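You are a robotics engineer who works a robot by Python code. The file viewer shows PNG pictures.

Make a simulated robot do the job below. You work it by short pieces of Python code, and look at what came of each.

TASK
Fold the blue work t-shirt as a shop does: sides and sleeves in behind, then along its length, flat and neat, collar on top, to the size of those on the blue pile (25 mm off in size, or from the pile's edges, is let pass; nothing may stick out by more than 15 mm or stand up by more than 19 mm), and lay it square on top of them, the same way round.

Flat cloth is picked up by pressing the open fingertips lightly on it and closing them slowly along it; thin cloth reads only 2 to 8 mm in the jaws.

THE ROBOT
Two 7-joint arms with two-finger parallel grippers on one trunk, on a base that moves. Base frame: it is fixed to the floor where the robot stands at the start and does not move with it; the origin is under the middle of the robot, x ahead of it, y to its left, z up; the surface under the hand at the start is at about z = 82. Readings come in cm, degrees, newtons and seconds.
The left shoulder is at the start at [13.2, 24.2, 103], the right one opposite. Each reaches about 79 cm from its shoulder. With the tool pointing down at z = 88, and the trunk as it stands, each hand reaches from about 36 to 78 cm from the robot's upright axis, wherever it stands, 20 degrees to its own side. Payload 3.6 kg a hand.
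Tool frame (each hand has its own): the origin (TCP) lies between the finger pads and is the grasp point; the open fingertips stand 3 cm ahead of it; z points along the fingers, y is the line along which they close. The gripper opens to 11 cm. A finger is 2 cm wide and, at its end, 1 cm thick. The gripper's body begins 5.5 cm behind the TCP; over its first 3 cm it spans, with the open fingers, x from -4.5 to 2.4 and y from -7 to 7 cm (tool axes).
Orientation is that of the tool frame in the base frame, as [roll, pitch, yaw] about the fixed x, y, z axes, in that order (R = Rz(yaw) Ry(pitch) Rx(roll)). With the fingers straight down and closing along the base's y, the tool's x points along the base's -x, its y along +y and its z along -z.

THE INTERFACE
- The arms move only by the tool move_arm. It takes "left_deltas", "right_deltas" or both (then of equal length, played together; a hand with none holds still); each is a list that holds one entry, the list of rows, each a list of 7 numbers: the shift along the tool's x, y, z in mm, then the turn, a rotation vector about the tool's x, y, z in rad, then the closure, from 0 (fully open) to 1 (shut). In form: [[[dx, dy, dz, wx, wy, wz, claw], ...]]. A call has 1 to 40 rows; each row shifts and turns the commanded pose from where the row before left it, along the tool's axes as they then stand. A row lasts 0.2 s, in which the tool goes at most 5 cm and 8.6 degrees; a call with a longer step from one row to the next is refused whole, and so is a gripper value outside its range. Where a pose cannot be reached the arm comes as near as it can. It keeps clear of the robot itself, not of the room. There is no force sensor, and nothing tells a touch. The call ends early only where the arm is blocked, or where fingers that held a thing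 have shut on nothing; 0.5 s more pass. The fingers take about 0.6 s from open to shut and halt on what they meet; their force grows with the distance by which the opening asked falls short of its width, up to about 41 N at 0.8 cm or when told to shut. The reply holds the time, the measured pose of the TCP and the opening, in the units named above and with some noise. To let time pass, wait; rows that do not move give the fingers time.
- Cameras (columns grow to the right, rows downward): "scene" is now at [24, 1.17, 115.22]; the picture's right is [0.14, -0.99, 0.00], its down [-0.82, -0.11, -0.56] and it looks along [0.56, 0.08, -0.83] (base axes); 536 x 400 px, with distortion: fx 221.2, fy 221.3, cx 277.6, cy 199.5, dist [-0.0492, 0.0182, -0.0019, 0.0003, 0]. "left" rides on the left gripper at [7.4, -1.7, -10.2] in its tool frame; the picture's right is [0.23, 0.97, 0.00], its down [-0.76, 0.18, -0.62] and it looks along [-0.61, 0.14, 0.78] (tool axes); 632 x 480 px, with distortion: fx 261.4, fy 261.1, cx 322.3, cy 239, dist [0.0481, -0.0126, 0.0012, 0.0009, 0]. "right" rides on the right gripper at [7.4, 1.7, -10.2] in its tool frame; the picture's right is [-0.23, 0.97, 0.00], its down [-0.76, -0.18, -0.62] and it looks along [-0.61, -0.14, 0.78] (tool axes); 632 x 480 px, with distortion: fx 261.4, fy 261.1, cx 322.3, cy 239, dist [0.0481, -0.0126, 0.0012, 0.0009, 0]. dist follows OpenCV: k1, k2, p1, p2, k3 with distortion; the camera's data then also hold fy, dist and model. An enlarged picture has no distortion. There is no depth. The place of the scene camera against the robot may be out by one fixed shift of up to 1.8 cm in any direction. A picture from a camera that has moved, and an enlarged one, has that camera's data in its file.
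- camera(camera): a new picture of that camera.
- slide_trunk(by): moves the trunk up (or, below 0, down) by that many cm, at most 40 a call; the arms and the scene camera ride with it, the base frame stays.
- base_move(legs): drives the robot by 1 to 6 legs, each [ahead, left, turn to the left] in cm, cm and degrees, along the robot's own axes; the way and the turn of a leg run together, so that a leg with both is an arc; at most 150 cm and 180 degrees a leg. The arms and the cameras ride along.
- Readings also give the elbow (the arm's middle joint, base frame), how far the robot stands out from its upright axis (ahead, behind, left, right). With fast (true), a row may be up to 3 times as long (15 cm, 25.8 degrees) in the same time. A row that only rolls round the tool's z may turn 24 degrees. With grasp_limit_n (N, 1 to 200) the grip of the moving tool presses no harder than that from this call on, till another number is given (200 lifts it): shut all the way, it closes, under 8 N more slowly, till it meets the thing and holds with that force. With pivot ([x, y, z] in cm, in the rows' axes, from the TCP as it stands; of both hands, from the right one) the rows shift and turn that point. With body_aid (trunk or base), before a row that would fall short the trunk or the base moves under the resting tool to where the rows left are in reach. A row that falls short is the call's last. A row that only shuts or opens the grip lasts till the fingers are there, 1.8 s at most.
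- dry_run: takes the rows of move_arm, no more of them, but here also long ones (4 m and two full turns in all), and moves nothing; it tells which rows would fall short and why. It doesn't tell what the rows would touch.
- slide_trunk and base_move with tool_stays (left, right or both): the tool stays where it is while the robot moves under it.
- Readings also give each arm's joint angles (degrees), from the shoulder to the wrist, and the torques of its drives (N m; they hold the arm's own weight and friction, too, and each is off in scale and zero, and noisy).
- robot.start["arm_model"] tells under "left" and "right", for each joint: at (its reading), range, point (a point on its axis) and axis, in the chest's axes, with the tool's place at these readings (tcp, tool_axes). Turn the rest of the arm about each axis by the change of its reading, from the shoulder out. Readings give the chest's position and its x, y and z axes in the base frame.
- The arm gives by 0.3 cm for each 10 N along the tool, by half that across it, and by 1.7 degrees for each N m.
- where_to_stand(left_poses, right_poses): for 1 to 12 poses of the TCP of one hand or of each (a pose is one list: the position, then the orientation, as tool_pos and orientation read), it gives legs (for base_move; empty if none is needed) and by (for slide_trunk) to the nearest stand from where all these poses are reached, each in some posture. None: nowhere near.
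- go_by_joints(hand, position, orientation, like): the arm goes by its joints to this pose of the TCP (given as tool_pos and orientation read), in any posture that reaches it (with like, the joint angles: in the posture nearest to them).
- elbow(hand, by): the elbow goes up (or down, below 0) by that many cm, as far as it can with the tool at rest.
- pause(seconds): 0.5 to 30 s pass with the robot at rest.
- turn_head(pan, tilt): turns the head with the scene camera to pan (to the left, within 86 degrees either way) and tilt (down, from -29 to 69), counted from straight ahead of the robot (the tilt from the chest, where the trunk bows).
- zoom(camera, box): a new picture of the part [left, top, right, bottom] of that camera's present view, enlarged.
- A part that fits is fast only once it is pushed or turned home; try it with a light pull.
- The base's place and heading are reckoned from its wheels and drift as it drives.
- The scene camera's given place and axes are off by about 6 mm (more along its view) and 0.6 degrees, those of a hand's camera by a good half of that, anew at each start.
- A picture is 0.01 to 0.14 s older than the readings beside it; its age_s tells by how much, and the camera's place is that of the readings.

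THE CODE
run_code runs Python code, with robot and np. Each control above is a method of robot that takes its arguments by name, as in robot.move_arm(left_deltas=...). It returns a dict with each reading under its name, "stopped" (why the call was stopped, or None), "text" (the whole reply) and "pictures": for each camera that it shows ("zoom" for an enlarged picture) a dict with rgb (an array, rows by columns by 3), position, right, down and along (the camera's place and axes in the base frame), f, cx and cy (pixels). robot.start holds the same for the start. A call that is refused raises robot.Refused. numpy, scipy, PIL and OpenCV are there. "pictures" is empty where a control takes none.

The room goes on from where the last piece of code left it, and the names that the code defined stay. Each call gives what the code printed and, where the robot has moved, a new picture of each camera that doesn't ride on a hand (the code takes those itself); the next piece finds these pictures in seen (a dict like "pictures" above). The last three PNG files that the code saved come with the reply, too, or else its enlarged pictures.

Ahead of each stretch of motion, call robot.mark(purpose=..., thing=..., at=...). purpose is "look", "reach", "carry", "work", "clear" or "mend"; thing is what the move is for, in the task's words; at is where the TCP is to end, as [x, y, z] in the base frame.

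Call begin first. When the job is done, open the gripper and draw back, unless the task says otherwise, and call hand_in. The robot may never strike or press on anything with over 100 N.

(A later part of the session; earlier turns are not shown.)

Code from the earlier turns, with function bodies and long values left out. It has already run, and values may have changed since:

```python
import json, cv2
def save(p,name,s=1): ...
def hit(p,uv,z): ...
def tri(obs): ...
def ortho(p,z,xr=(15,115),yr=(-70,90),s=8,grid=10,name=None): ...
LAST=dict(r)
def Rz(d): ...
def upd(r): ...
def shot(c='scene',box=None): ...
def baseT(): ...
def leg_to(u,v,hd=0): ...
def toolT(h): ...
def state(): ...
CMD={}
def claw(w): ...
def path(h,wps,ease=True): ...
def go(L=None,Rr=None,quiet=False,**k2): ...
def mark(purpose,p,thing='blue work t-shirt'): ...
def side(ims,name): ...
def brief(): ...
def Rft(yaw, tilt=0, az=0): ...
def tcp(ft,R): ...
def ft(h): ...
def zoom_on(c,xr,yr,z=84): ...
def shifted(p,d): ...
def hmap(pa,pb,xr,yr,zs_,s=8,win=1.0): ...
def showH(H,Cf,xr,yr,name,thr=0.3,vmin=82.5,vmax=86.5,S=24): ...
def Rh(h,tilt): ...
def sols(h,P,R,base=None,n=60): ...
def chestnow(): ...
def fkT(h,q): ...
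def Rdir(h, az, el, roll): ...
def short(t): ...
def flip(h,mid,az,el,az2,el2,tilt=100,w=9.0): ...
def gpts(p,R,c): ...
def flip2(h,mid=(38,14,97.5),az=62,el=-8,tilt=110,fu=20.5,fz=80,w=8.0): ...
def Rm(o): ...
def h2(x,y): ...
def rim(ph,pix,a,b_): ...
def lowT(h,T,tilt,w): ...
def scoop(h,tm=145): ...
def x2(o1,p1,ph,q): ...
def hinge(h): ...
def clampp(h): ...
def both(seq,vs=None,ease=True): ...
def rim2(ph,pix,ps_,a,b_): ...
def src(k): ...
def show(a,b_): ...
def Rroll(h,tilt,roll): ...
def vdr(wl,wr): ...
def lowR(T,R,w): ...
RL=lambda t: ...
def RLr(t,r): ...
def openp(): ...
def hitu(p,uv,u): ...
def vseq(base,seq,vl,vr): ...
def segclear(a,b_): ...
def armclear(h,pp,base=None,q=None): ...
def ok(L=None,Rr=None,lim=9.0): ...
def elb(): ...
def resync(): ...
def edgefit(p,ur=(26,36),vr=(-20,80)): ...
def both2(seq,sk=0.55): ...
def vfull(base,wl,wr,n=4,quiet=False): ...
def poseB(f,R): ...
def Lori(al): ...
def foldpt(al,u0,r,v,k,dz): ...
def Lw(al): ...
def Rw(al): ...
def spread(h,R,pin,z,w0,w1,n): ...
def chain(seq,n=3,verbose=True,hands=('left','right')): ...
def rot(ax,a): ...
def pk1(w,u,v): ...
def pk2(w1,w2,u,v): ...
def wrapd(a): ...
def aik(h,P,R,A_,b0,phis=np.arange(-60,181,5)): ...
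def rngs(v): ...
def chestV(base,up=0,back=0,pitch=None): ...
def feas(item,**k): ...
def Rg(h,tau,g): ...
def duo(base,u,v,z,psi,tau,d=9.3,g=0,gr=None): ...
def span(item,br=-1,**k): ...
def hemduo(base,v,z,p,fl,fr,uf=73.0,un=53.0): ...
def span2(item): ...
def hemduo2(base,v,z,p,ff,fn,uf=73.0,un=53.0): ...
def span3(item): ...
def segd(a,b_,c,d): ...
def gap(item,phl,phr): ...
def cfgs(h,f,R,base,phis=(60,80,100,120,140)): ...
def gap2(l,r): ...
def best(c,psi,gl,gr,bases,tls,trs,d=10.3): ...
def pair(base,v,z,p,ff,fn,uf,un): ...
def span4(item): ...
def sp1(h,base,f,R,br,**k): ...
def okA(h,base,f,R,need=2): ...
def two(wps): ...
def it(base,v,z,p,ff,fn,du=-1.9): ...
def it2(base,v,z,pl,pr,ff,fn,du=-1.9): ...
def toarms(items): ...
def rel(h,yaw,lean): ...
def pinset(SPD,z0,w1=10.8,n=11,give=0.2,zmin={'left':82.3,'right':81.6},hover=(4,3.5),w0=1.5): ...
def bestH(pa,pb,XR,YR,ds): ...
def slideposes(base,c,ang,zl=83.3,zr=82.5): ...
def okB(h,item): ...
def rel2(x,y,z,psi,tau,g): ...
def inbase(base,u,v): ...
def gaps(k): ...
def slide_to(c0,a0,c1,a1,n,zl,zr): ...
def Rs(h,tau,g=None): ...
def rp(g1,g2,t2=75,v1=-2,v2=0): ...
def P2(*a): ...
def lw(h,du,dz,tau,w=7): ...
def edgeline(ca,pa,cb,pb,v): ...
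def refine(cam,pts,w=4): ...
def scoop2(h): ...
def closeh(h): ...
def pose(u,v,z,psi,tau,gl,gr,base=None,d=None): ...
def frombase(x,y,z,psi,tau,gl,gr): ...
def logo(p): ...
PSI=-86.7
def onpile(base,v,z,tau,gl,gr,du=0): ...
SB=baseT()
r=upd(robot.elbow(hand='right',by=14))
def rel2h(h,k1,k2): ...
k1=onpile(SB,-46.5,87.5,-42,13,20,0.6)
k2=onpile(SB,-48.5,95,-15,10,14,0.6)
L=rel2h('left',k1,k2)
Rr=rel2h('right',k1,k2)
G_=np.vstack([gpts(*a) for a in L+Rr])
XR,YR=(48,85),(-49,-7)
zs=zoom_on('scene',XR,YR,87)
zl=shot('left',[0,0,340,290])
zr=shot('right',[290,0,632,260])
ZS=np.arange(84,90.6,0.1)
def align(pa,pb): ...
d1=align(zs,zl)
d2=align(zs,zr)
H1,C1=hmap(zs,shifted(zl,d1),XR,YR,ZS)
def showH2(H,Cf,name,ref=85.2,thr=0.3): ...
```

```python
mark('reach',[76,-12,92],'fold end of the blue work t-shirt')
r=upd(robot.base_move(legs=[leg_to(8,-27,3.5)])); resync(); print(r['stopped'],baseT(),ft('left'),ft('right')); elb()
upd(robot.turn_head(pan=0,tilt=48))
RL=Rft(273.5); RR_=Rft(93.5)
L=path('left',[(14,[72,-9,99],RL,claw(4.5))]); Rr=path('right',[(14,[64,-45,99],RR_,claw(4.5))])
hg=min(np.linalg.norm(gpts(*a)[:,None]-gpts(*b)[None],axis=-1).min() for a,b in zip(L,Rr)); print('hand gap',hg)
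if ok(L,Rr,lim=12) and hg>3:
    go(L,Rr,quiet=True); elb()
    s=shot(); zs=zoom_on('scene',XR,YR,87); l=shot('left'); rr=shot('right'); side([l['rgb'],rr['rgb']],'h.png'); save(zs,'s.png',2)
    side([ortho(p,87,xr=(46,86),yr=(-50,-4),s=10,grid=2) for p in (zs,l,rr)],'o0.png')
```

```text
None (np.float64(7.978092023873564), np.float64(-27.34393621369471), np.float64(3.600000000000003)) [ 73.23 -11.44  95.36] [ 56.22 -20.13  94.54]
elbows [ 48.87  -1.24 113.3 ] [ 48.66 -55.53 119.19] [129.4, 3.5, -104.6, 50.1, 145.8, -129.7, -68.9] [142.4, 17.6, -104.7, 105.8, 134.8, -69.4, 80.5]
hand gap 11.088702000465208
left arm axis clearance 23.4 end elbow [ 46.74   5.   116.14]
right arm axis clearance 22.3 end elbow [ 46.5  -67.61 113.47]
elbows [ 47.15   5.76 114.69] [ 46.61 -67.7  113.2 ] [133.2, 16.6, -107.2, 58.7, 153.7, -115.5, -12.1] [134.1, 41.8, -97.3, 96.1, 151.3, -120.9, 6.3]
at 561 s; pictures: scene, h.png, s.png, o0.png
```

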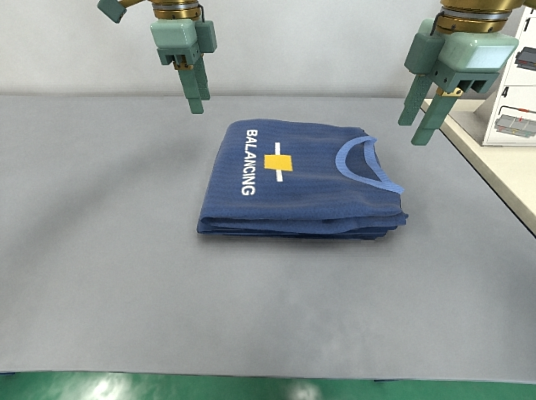

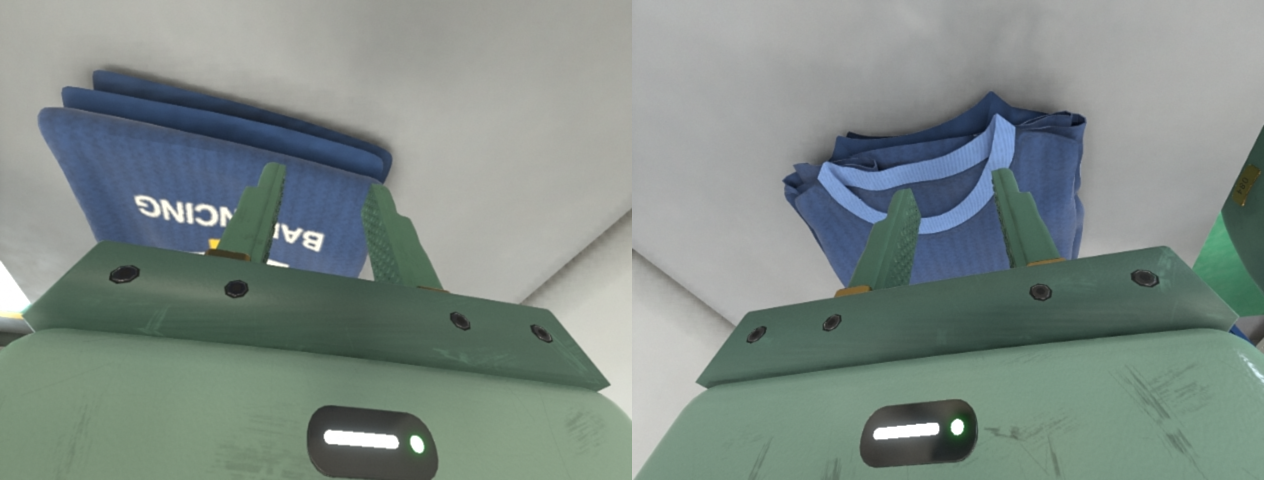

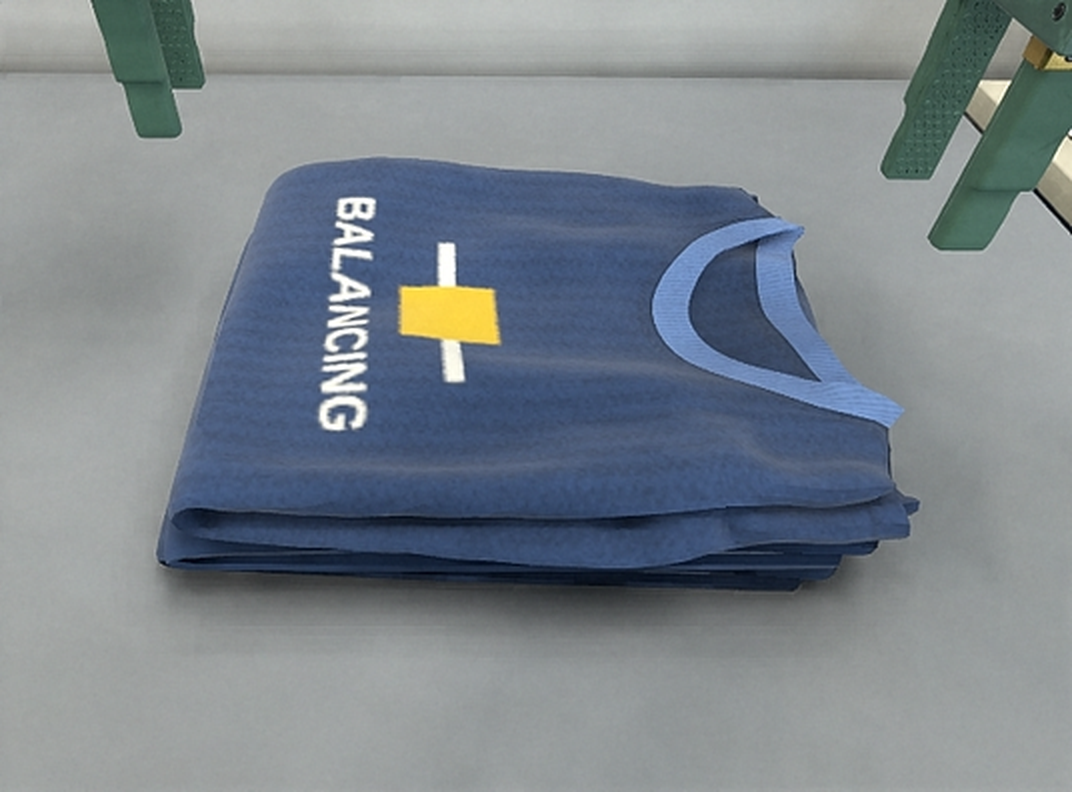

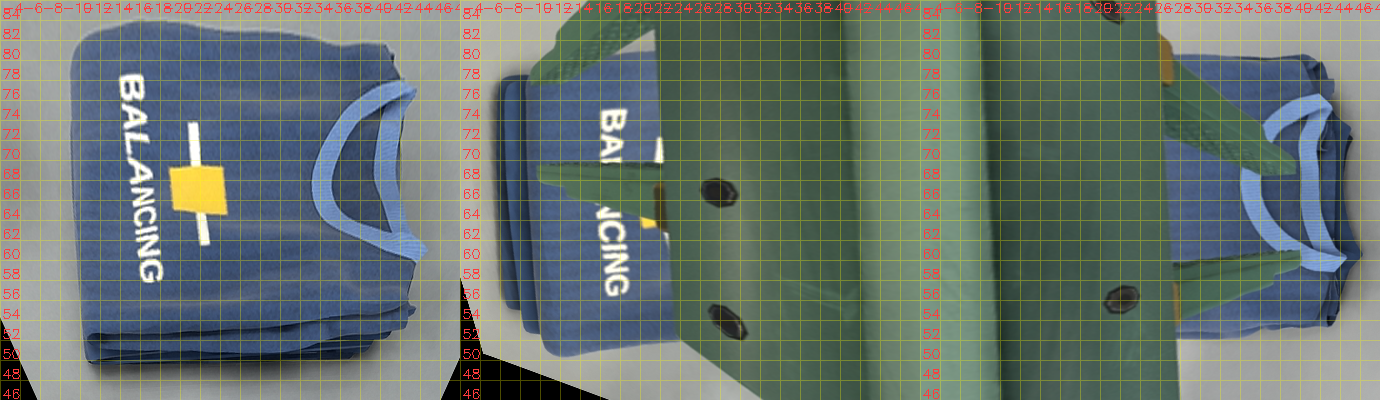

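```python
ZS=np.arange(85,91.1,0.1)
zl=shot('left',[20,50,420,290]); zr=shot('right',[130,70,480,290])
def bestH2(pa,pb,ds,XR,YR):
    bb=None
    for d in ds:
        H,Cf=hmap(pa,shifted(pb,d),XR,YR,ZS); m=np.sort(Cf.ravel())[-Cf.size//6:].mean()
        if bb is None or m>bb[0]: bb=(m,H,Cf,d)
    print(round(float(bb[0]),3),bb[3]); return bb[1],bb[2]
H1,C1=bestH2(zs,zl,[(du,0,0) for du in (-0.8,-0.4,0,0.4,0.8,1.2)],XR,YR)
H2,C2=bestH2(zs,zr,[(du,0,0) for du in (-0.8,-0.4,0,0.4,0.8,1.2)],XR,YR)
H=np.where(C1>C2,H1,H2); Cf=np.maximum(C1,C2); showH2(H,Cf,'hm.png',ref=85.3,thr=0.35)
side([cv2.resize(zl['rgb'],None,fx=1.15,fy=1.15),cv2.resize(zr['rgb'],None,fx=1.15,fy=1.15)],'h.png')
print(zs['position'],zl['position'],zr['position'])
```

```text
0.469 (0.4, 0, 0)
0.581 (1.2, 0, 0)
[ 32.41 -25.88 114.69] [ 69.85  -1.57 109.2 ] [ 62.63 -52.44 109.24]
at 561 s; pictures: hm.png, h.png
```

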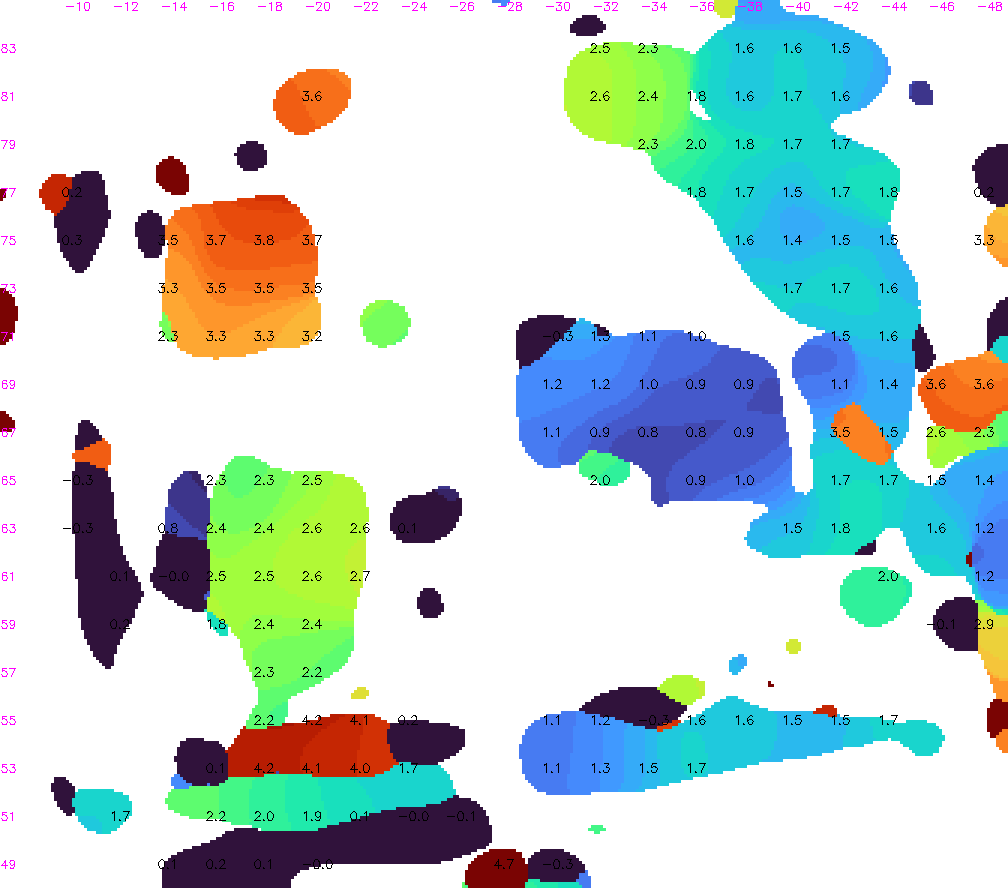

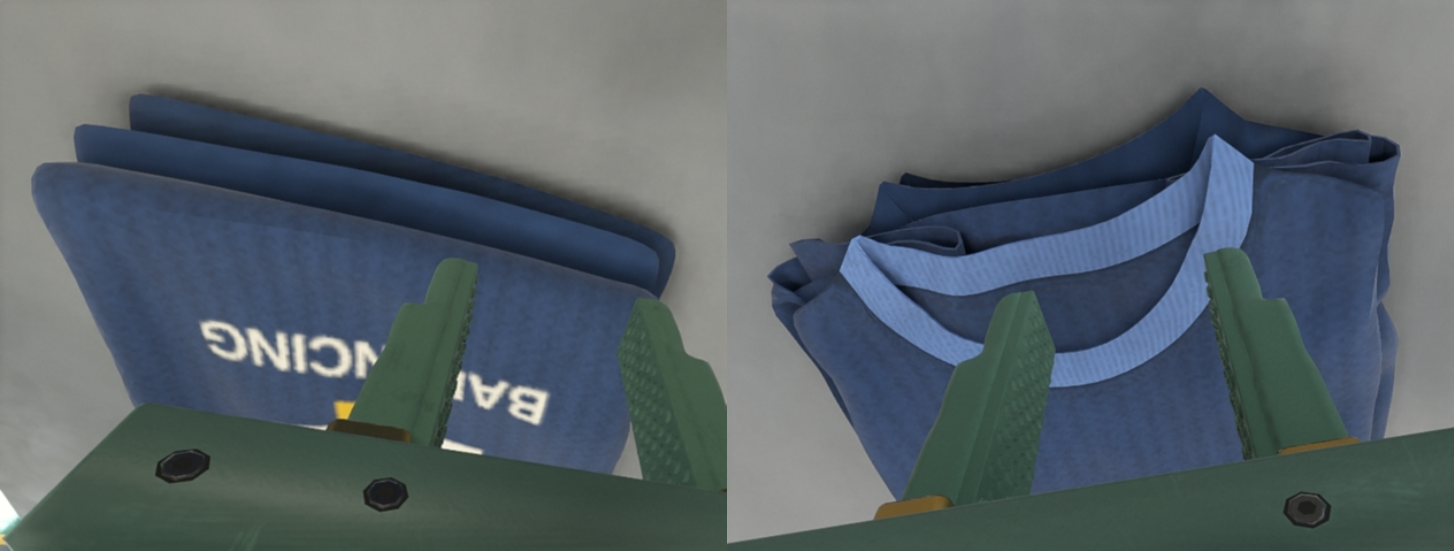

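```python
def patpos(u,v,z,R=None): return tcp([u,v,z],RL if R is None else R)
mark('work',[74.4,-12.4,88],'fold end of the blue work t-shirt')
L=path('left',[(5,patpos(74.4,-12.4,90.5),RL,None),(4,patpos(74.4,-12.4,87.0),RL,None)])
assert ok(L); go(L,quiet=True); brief()
z=87.0
for i in range(9):
    if toolT('left')[0][2]-CMD['left'][0][2]>=0.3 or z<84.3: break
    z-=0.5 if toolT('left')[0][2]-CMD['left'][0][2]<0.12 else 0.25
    go(path('left',[(1,patpos(74.4,-12.4,z),None,None)]),quiet=True); brief()
print(z); l=shot('left',[120,40,520,320]); zs=zoom_on('scene',XR,YR,87); side([l['rgb'],cv2.resize(zs['rgb'],(648,479))],'h.png')
```

```text
left arm axis clearance 21.5 end elbow [ 49.6    2.5  109.58]
l z=90.18 cmd=90.00 w=4.47 tq=[22.23, 0.89, 4.25, -0.35, 0.09, 0.28] | r z=99.07 cmd=99.00 w=4.37 tq=[13.37, -1.5, 5.8, -2.14, 0.05, 0.18]
l z=89.99 cmd=89.75 w=4.47 tq=[21.87, 0.66, 3.77, -0.29, 0.14, 0.31] | r z=99.06 cmd=99.00 w=4.37 tq=[13.76, -1.25, 6.44, -1.67, 0.05, 0.08]
l z=89.92 cmd=89.50 w=4.47 tq=[19.08, 0.33, 3.45, -0.35, 0.2, 0.25] | r z=99.07 cmd=99.00 w=4.37 tq=[14.17, -1.37, 6.27, -1.75, 0.03, 0.14]
86.5
at 564 s; pictures: scene, h.png
```

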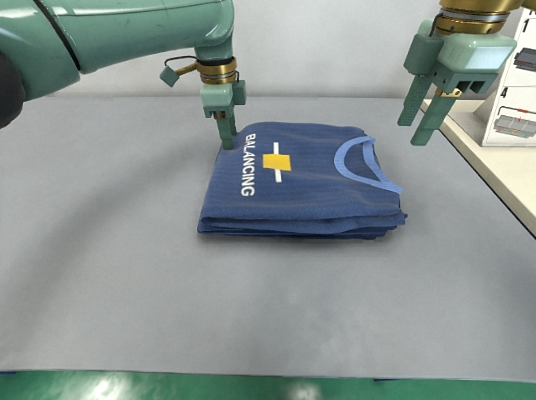

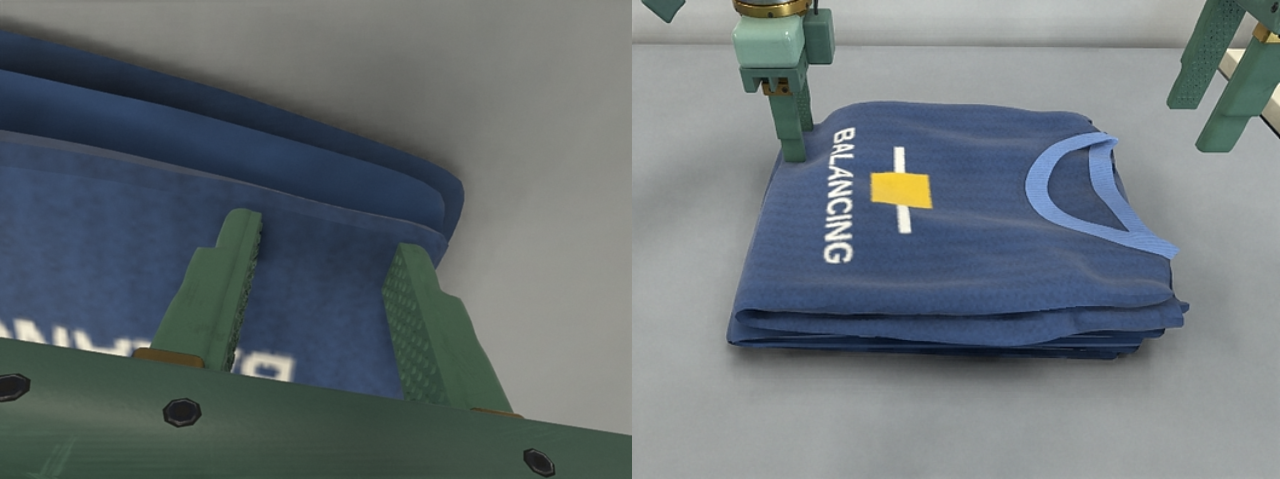

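```python
def pat(h,u,v,z,R,up=90.6,n=3):
    f=ft(h); return path(h,[(2,tcp([f[0],f[1],up],CMD[h][1]),None,None),(n,tcp([u,v,up-0.2],R),R,None),(3,tcp([u,v,z],R),R,None),(1,None,None,None)])
for u,v in ((75.2,-16.8),(75.8,-21.4)):
    L=pat('left',u,v,86.5,RL); mark('work',L[-1][0],'far edge of the blue work t-shirt')
    assert ok(L); go(L,quiet=True); brief()
    l=shot('left',[120,40,520,320])
L=path('left',[(3,CMD['left'][0]+[0,0,5],None,None),(4,[70,-12,99],None,None)])
assert ok(L); go(L,quiet=True)
zs=zoom_on('scene',XR,YR,87); zl=shot('left',[20,20,440,290]); save(zs,'s.png',2)
H1,C1=bestH2(zs,zl,[(du,0,0) for du in (0,0.4,0.8)],XR,YR); showH2(H1,C1,'hm.png',ref=85.3,thr=0.35)
side([l['rgb'],zl['rgb']],'h.png')
```

```text
left arm axis clearance 20.8 end elbow [ 50.21  -2.21 107.99]
l z=89.92 cmd=89.50 w=4.49 tq=[19.0, 1.25, 2.8, -0.51, -0.02, 0.04] | r z=99.10 cmd=99.00 w=4.37 tq=[13.26, -1.13, 6.09, -1.87, -0.01, 0.14]
left arm axis clearance 19.0 end elbow [ 49.6   -9.26 106.58]
l z=89.85 cmd=89.50 w=4.49 tq=[19.76, 0.87, 2.14, 0.26, 0.17, 0.08] | r z=99.05 cmd=99.00 w=4.37 tq=[13.58, -1.94, 5.83, -1.81, 0.17, 0.06]
left arm axis clearance 19.2 end elbow [ 46.99 -14.96 110.28]
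0.529 (0.4, 0, 0)
at 571 s; pictures: scene, s.png, hm.png, h.png
```

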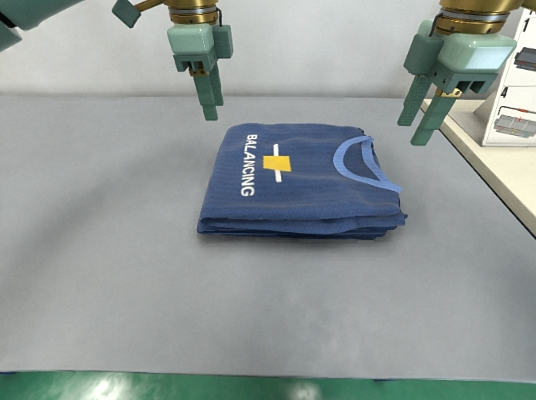

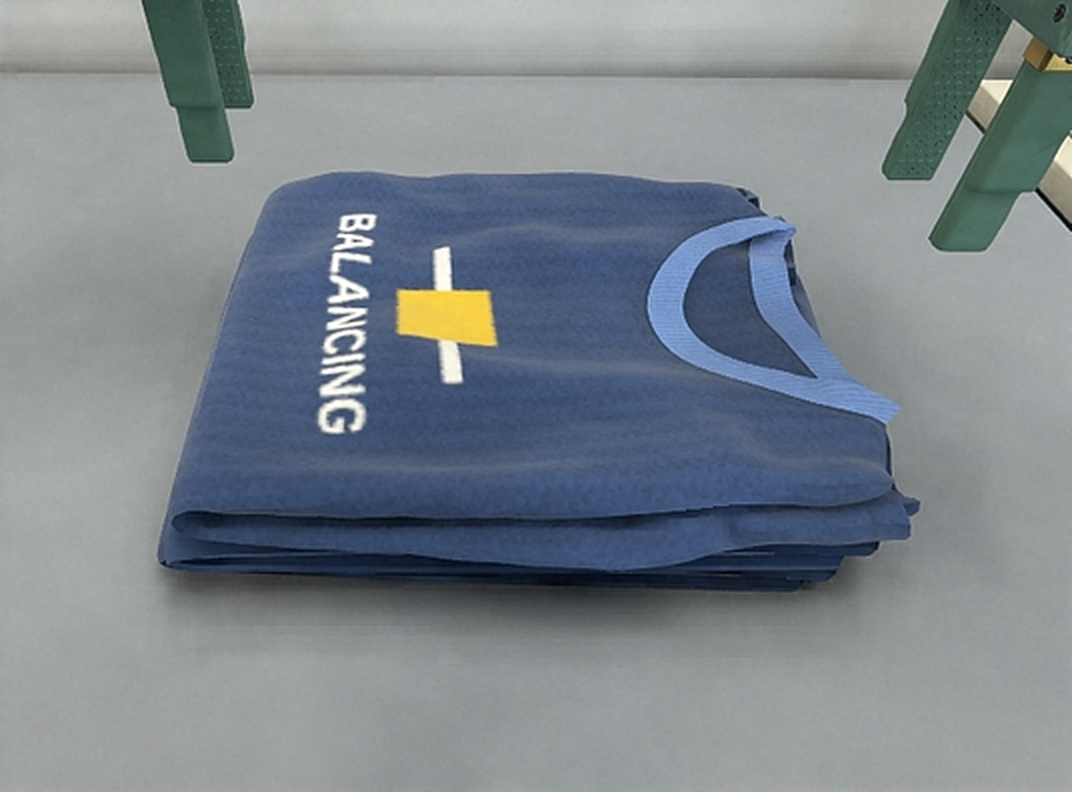

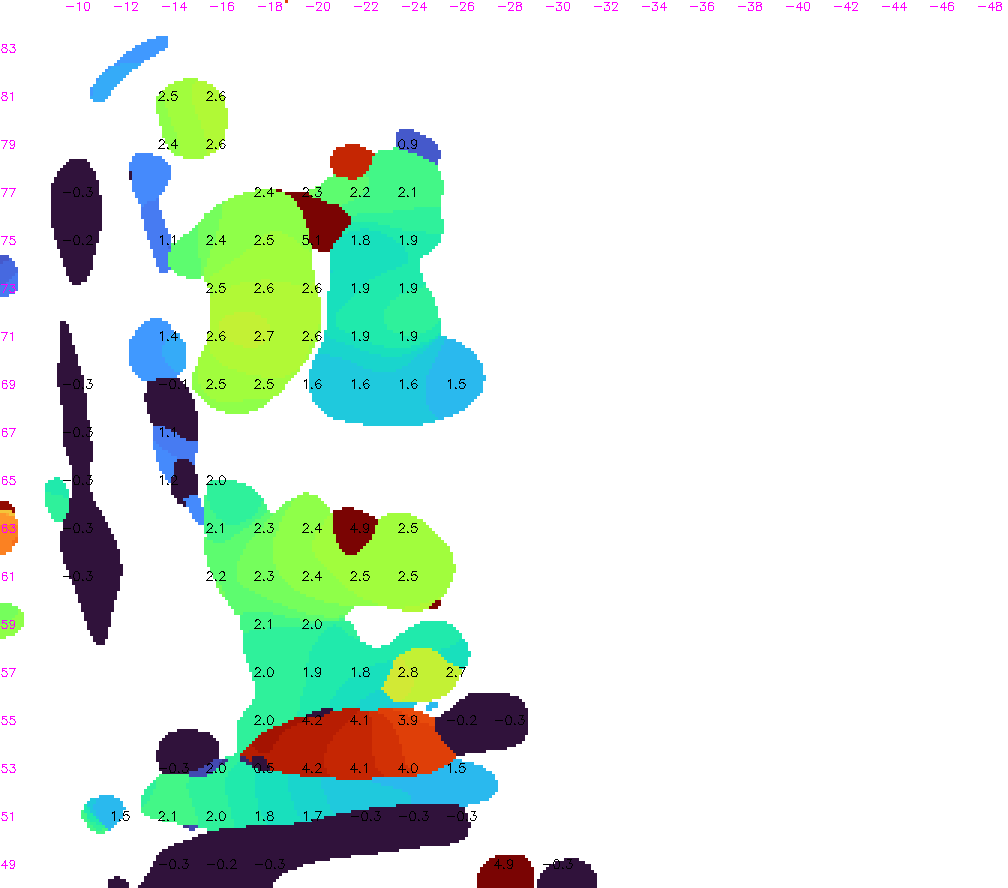

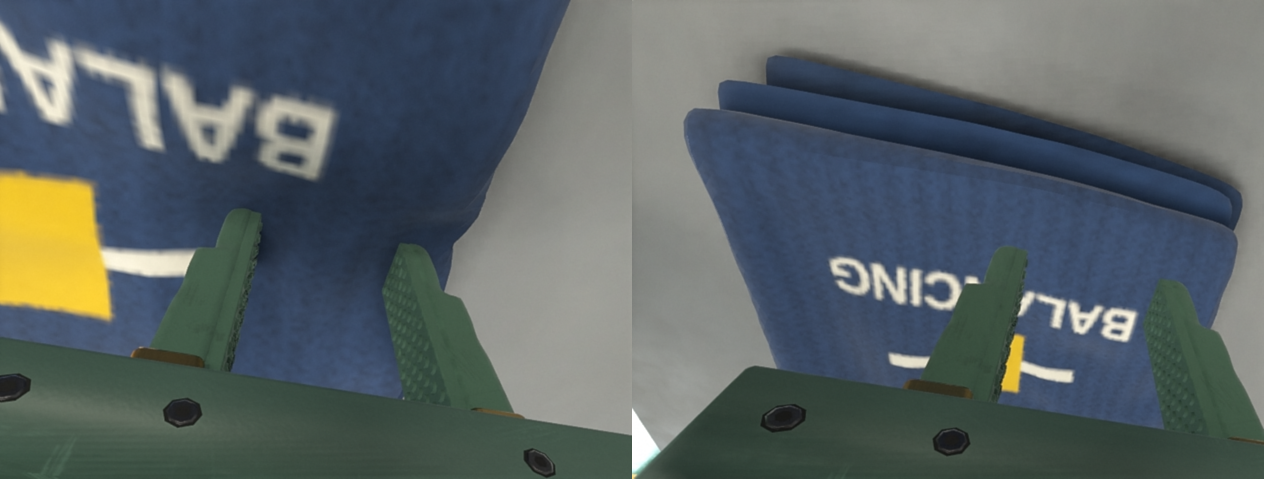

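```python
zs=shot('scene',[320,115,420,245]); zr=shot('right',[140,80,470,250]); save(zs,'s.png',2); save(zr,'r.png',2)
side([ortho(zr,86.6,xr=(50,84),yr=(-49,-30),s=28,grid=1),ortho(zs,86.6,xr=(50,84),yr=(-49,-30),s=28,grid=1)],'o0.png')
```

```text
at 571 s; pictures: s.png, r.png, o0.png
```

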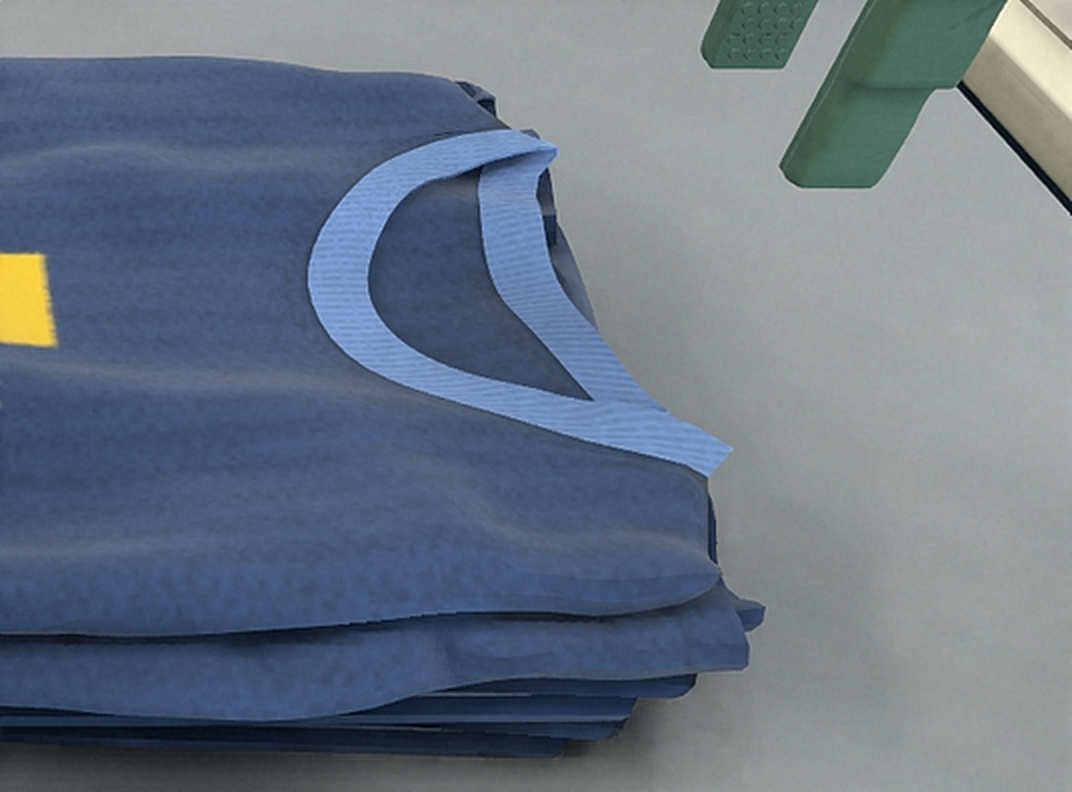

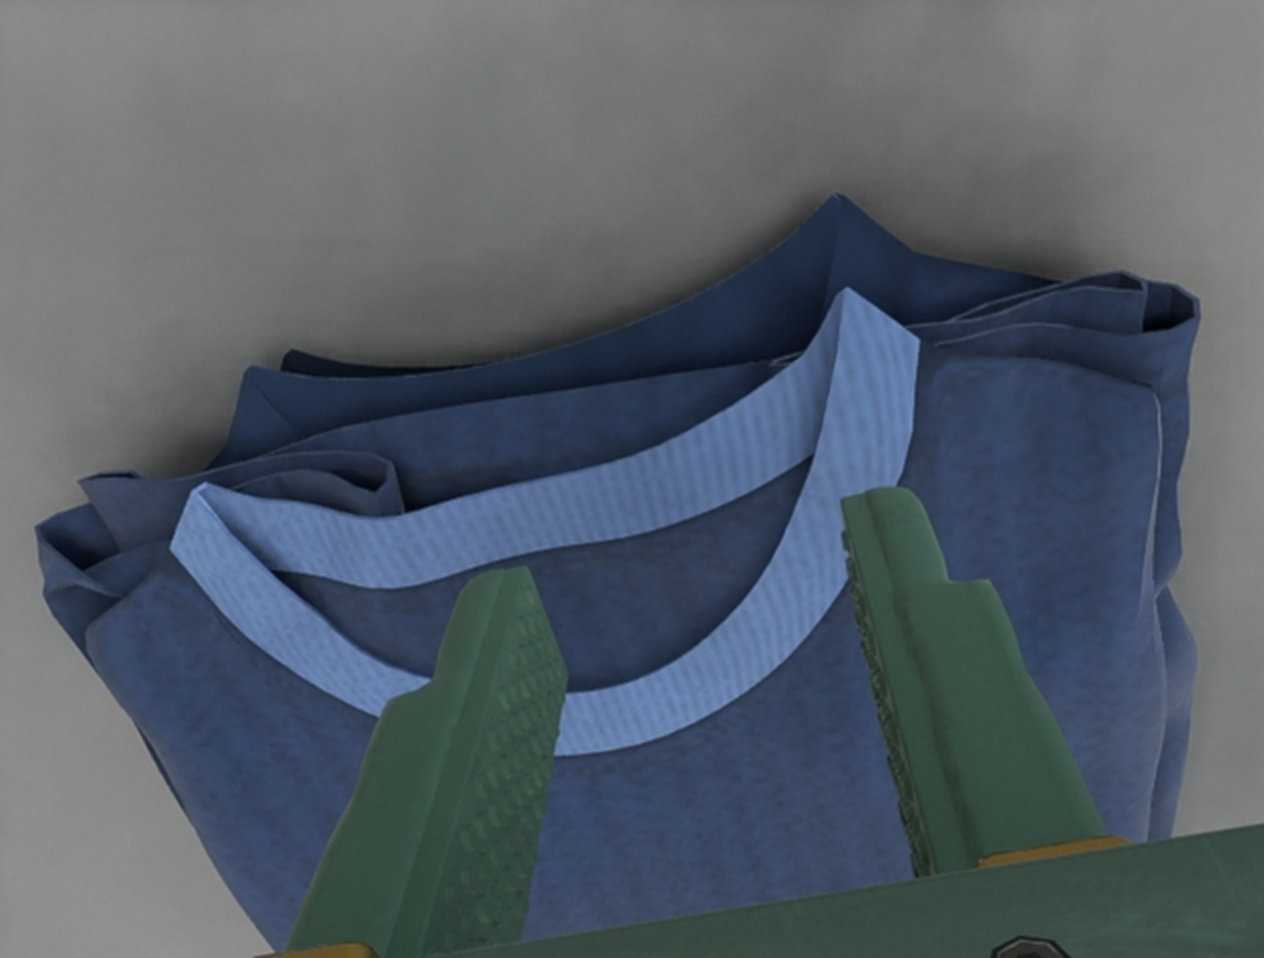

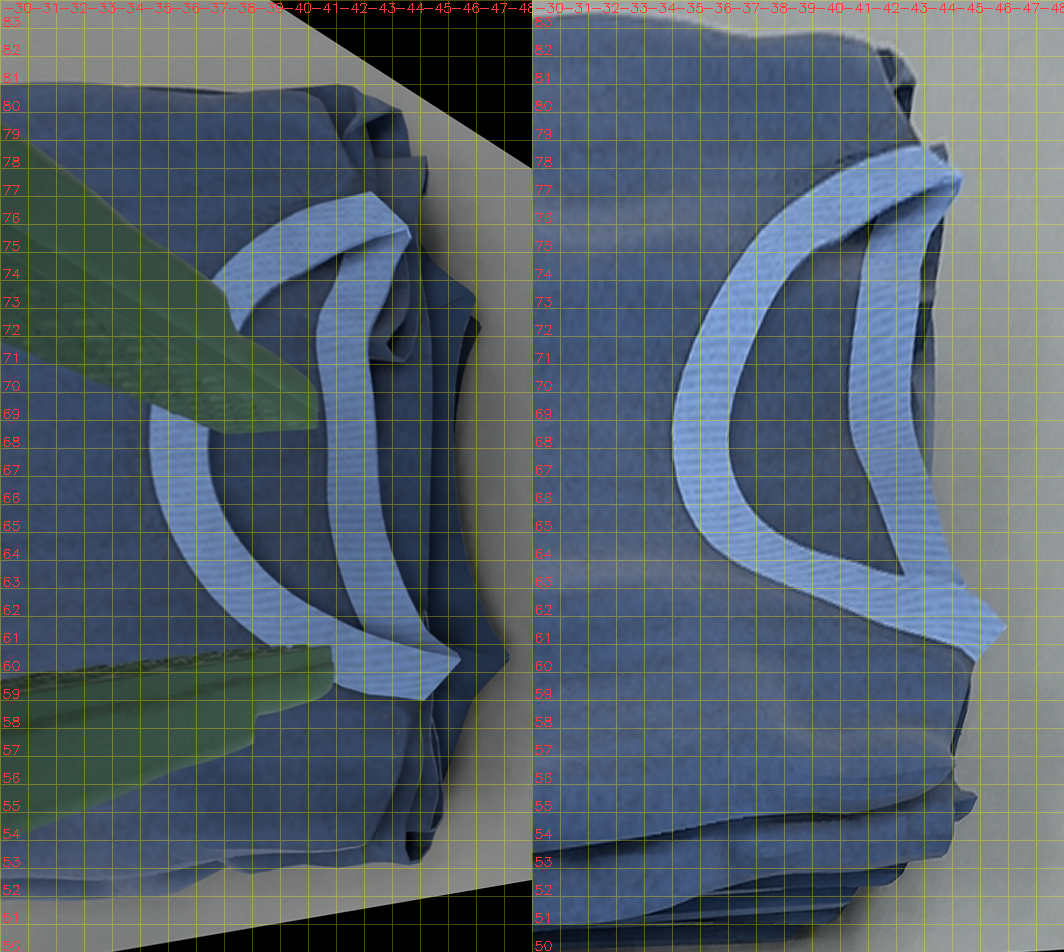

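```python
pts={'near tip':((733,450),(848,287)),'near rib corner':((709,477),(921,342)),'far tip':((557,149),(205,484)),'near shoulder':((720,570),(1158,392)),'near hem outer':((749,655),(1198,305)),'near hem inner':((765,612),(1135,277)),'far flap corner':((534,131),(82,482)),'far hem corner':((494,97),(38,528)),'far shoulder':((455,83),(90,628))}
for k,(a,b) in pts.items():
    X,e=tri([(zs,P2(*a)/2),(zr,P2(*b)/2)]); print('%-16s'%k,np.round(X,2),np.round(e,0).tolist())
```

```text
near tip         [ 60.59 -46.5   87.36] [[3.0, 2.0], [-3.0, 4.0]]
near rib corner  [ 59.21 -45.28  87.61] [[3.0, 2.0], [-2.0, 4.0]]
far tip          [ 75.27 -44.72  87.66] [[3.0, 4.0], [-4.0, 7.0]]
near shoulder    [ 54.76 -43.83  88.72] [[4.0, 2.0], [-4.0, 5.0]]
near hem outer   [ 53.45 -44.85  86.98] [[4.0, 2.0], [-3.0, 4.0]]
near hem inner   [ 54.82 -45.65  87.09] [[3.0, 2.0], [-3.0, 4.0]]
far flap corner  [ 78.69 -44.93  86.4 ] [[1.0, 2.0], [-2.0, 4.0]]
far hem corner   [ 80.59 -43.86  86.45] [[3.0, 5.0], [-5.0, 8.0]]
far shoulder     [ 79.74 -41.76  87.64] [[2.0, 3.0], [-3.0, 5.0]]
at 571 s; pictures: none, as the robot has not moved
```

```python
zr0=zr
Rr=path('right',[(6,tcp([58.2,-42.3,91.5],RR_),RR_,None)])
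mark('reach',[58.2,-42.3,89],'shoulder of the blue work t-shirt')
assert ok(None,Rr,lim=12); go(None,Rr,quiet=True); elb()
zr=shot('right',[130,30,530,290]); save(zr,'r.png',2)
X2,Y2=(50,84),(-49,-30); ZS=np.arange(83.5,89.6,0.1)
H,Cf=hmap(zr0,zr,X2,Y2,ZS,s=10,win=0.7); showH(H+0.4-85.3+82,Cf,X2,Y2,'hm.png',thr=0.35,S=28)
```

```text
right arm axis clearance 22.3 end elbow [ 46.46 -68.71 111.76]
elbows [ 48.5    6.13 110.68] [ 46.37 -68.71 111.9 ] [122.9, 17.4, -85.1, 65.6, 146.2, -130.4, 6.9] [131.1, 44.2, -97.3, 113.0, 144.5, -111.8, 14.9]
at 572 s; pictures: scene, r.png, hm.png
```

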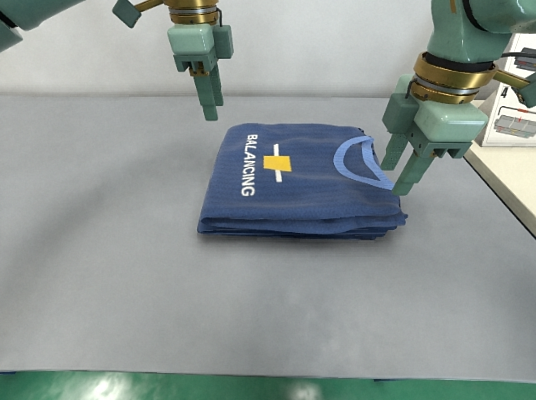

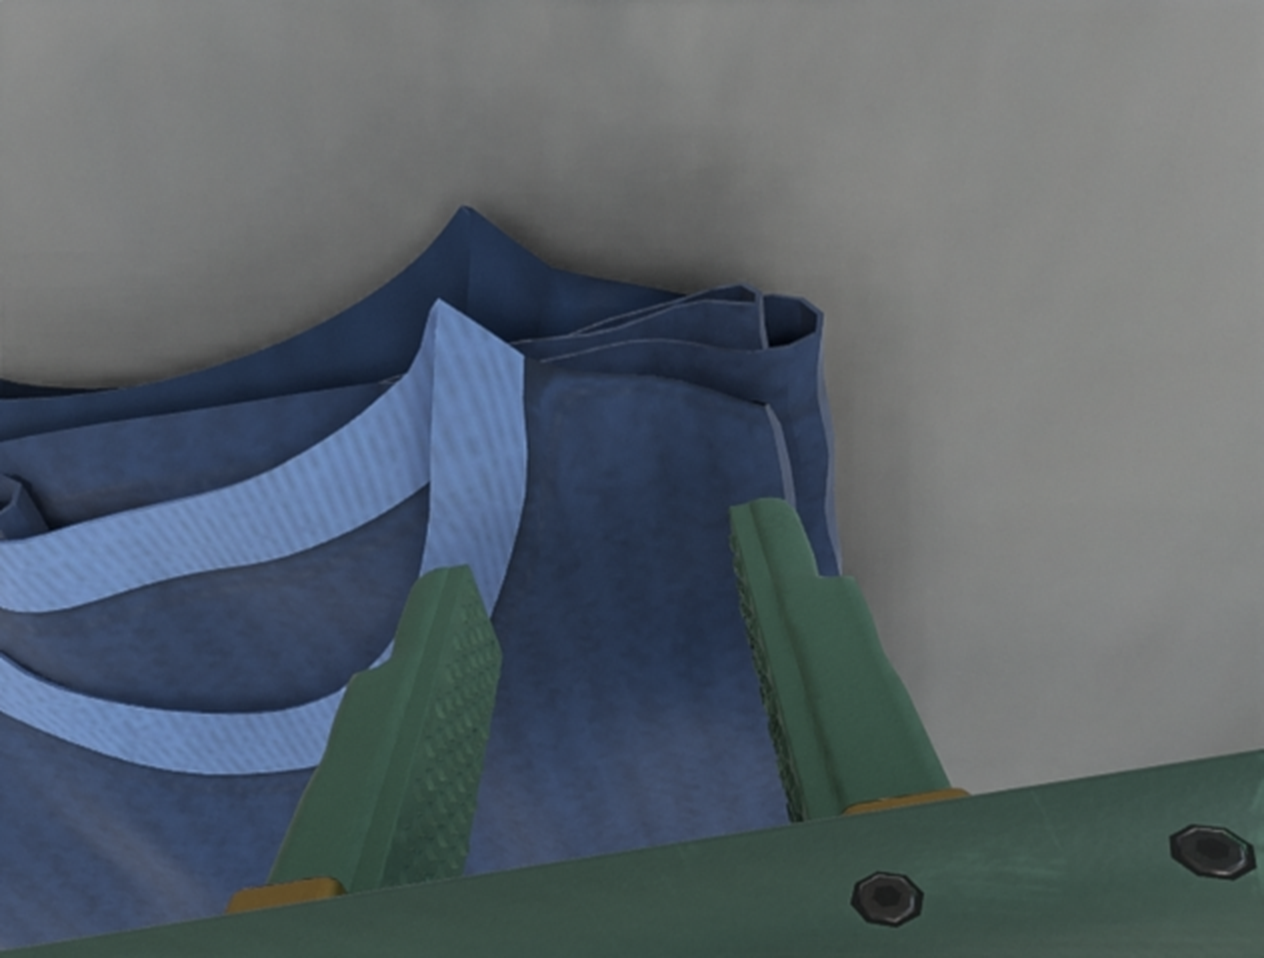

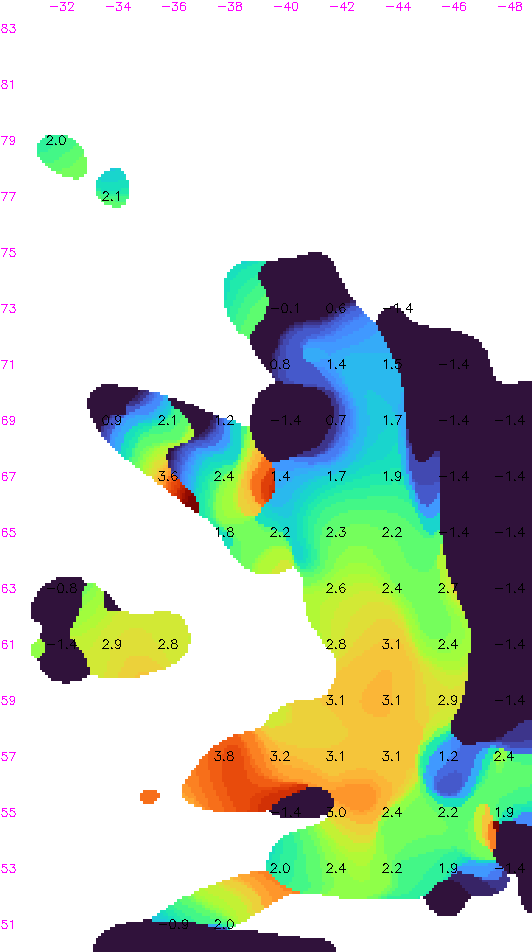

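```python
pts={'near tip':((848,287),(439,298)),'rib corner':((921,342),(524,355)),'near shoulder':((1158,392),(767,403)),'hem outer':((1198,305),(822,314)),'hem inner':((1130,272),(748,285)),'pile tip':((838,193),(467,205))}
for k,(a,b) in pts.items():
    X,e=tri([(zr0,P2(*a)/2),(zr,P2(*b)/2)]); print('%-16s'%k,np.round(X,2),np.round(e,0).tolist())
mark('work',[58,-42.3,88.5],'shoulder of the blue work t-shirt')
z=86.0
Rr=path('right',[(5,tcp([57.9,-42.3,z],RR_),RR_,None)]); assert ok(None,Rr,lim=12); go(None,Rr,quiet=True); brief()
for i in range(6):
    g=toolT('right')[0][2]-CMD['right'][0][2]
    if g>=0.3 or z<84.8: break
    z-=0.4 if g<0.12 else 0.25
    go(None,path('right',[(1,tcp([57.9,-42.3,z],RR_),None,None)]),quiet=True); brief()
print(z); zr1=shot('right',[130,30,530,290]); zs=zoom_on('scene',XR,YR,87); side([zr1['rgb'],cv2.resize(zs['rgb'],(648,479))],'h.png')
```

```text
near tip         [ 60.49 -46.65  87.45] [[-0.0, 0.0], [0.0, -0.0]]
rib corner       [ 59.12 -45.46  87.74] [[0.0, -0.0], [0.0, 0.0]]
near shoulder    [ 54.79 -44.24  89.16] [[0.0, -2.0], [-0.0, 2.0]]
hem outer        [ 53.41 -45.09  87.19] [[0.0, -1.0], [-0.0, 1.0]]
hem inner        [ 54.71 -45.79  86.78] [[-0.0, 1.0], [0.0, -1.0]]
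pile tip         [ 60.19 -47.63  83.64] [[-0.0, 0.0], [0.0, -0.0]]
right arm axis clearance 20.5 end elbow [ 47.07 -69.14 108.55]
l z=99.06 cmd=99.00 w=4.49 tq=[23.56, 0.17, 5.72, -0.35, 0.02, 0.25] | r z=89.32 cmd=89.00 w=4.37 tq=[9.91, -0.81, 4.51, -0.56, -0.05, 0.23]
86.0
at 573 s; pictures: scene, h.png
```

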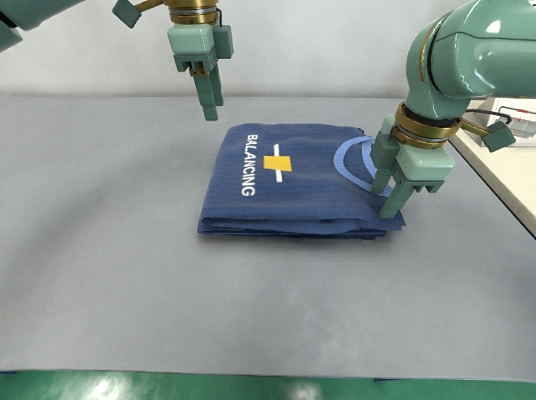

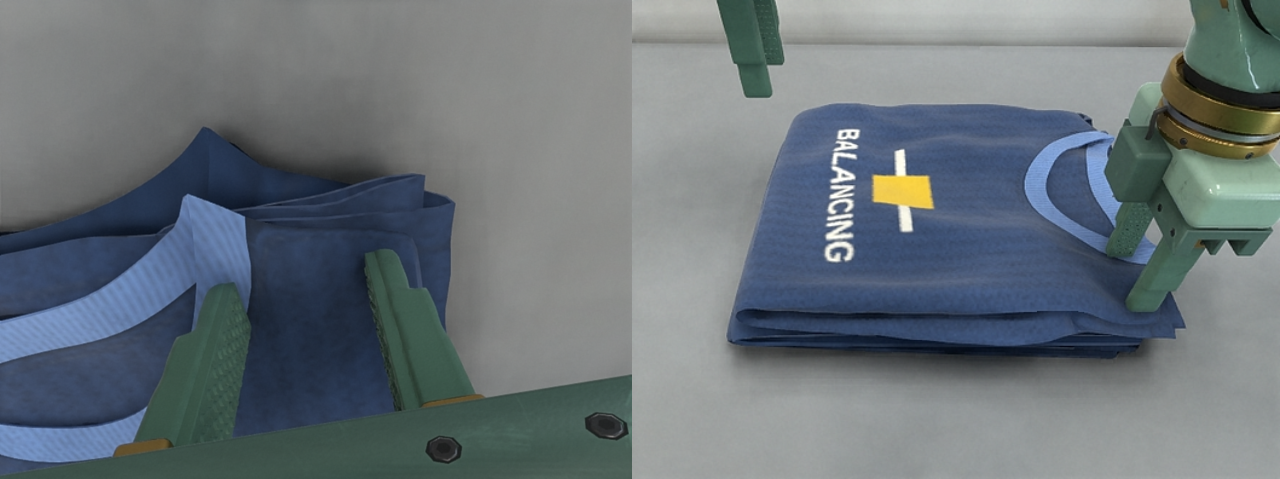

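```python
for u,v in ((57.7,-37.6),(57.0,-32.6)):
    Rr=pat('right',u,v,85.95,RR_,up=90.6); mark('work',Rr[-1][0],'near edge of the blue work t-shirt')
    assert ok(None,Rr,lim=12); go(None,Rr,quiet=True); brief()
Rr=path('right',[(4,tcp([57.5,-33,93],RR_),RR_,None)]); assert ok(None,Rr,lim=12); go(None,Rr,quiet=True)
ra=shot('right'); za=shot('right',[100,0,560,290])
Rr=path('right',[(5,tcp([66,-42,97],RR_),RR_,None)]); assert ok(None,Rr,lim=12); go(None,Rr,quiet=True)
zb=shot('right',[100,0,560,290]); zs=zoom_on('scene',XR,YR,87); save(zs,'s.png',2); side([za['rgb'],zb['rgb']],'h.png')
X2,Y2=(49,84),(-49,-20); ZS=np.arange(84.5,90.1,0.1)
H,Cf=hmap(za,zb,X2,Y2,ZS,s=10,win=0.8); showH(H+0.4-85.85+82,Cf,X2,Y2,'hm.png',thr=0.35,S=26)
```

```text
right arm axis clearance 20.5 end elbow [ 49.31 -65.28 109.23]
l z=99.03 cmd=99.00 w=4.49 tq=[24.22, 0.29, 5.71, -0.37, 0.12, 0.21] | r z=89.36 cmd=88.95 w=4.37 tq=[10.05, -0.62, 3.47, -1.06, 0.03, 0.11]
right arm axis clearance 20.5 end elbow [ 51.04 -60.82 110.45]
l z=99.02 cmd=99.00 w=4.49 tq=[24.08, 0.33, 5.69, -0.39, 0.1, 0.2] | r z=89.33 cmd=88.95 w=4.37 tq=[11.14, -0.09, 3.72, -0.33, 0.13, 0.33]
right arm axis clearance 21.8 end elbow [ 49.58 -60.84 114.65]
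right arm axis clearance 22.3 end elbow [ 48.2  -64.33 114.22]
at 580 s; pictures: scene, s.png, h.png, hm.png
```

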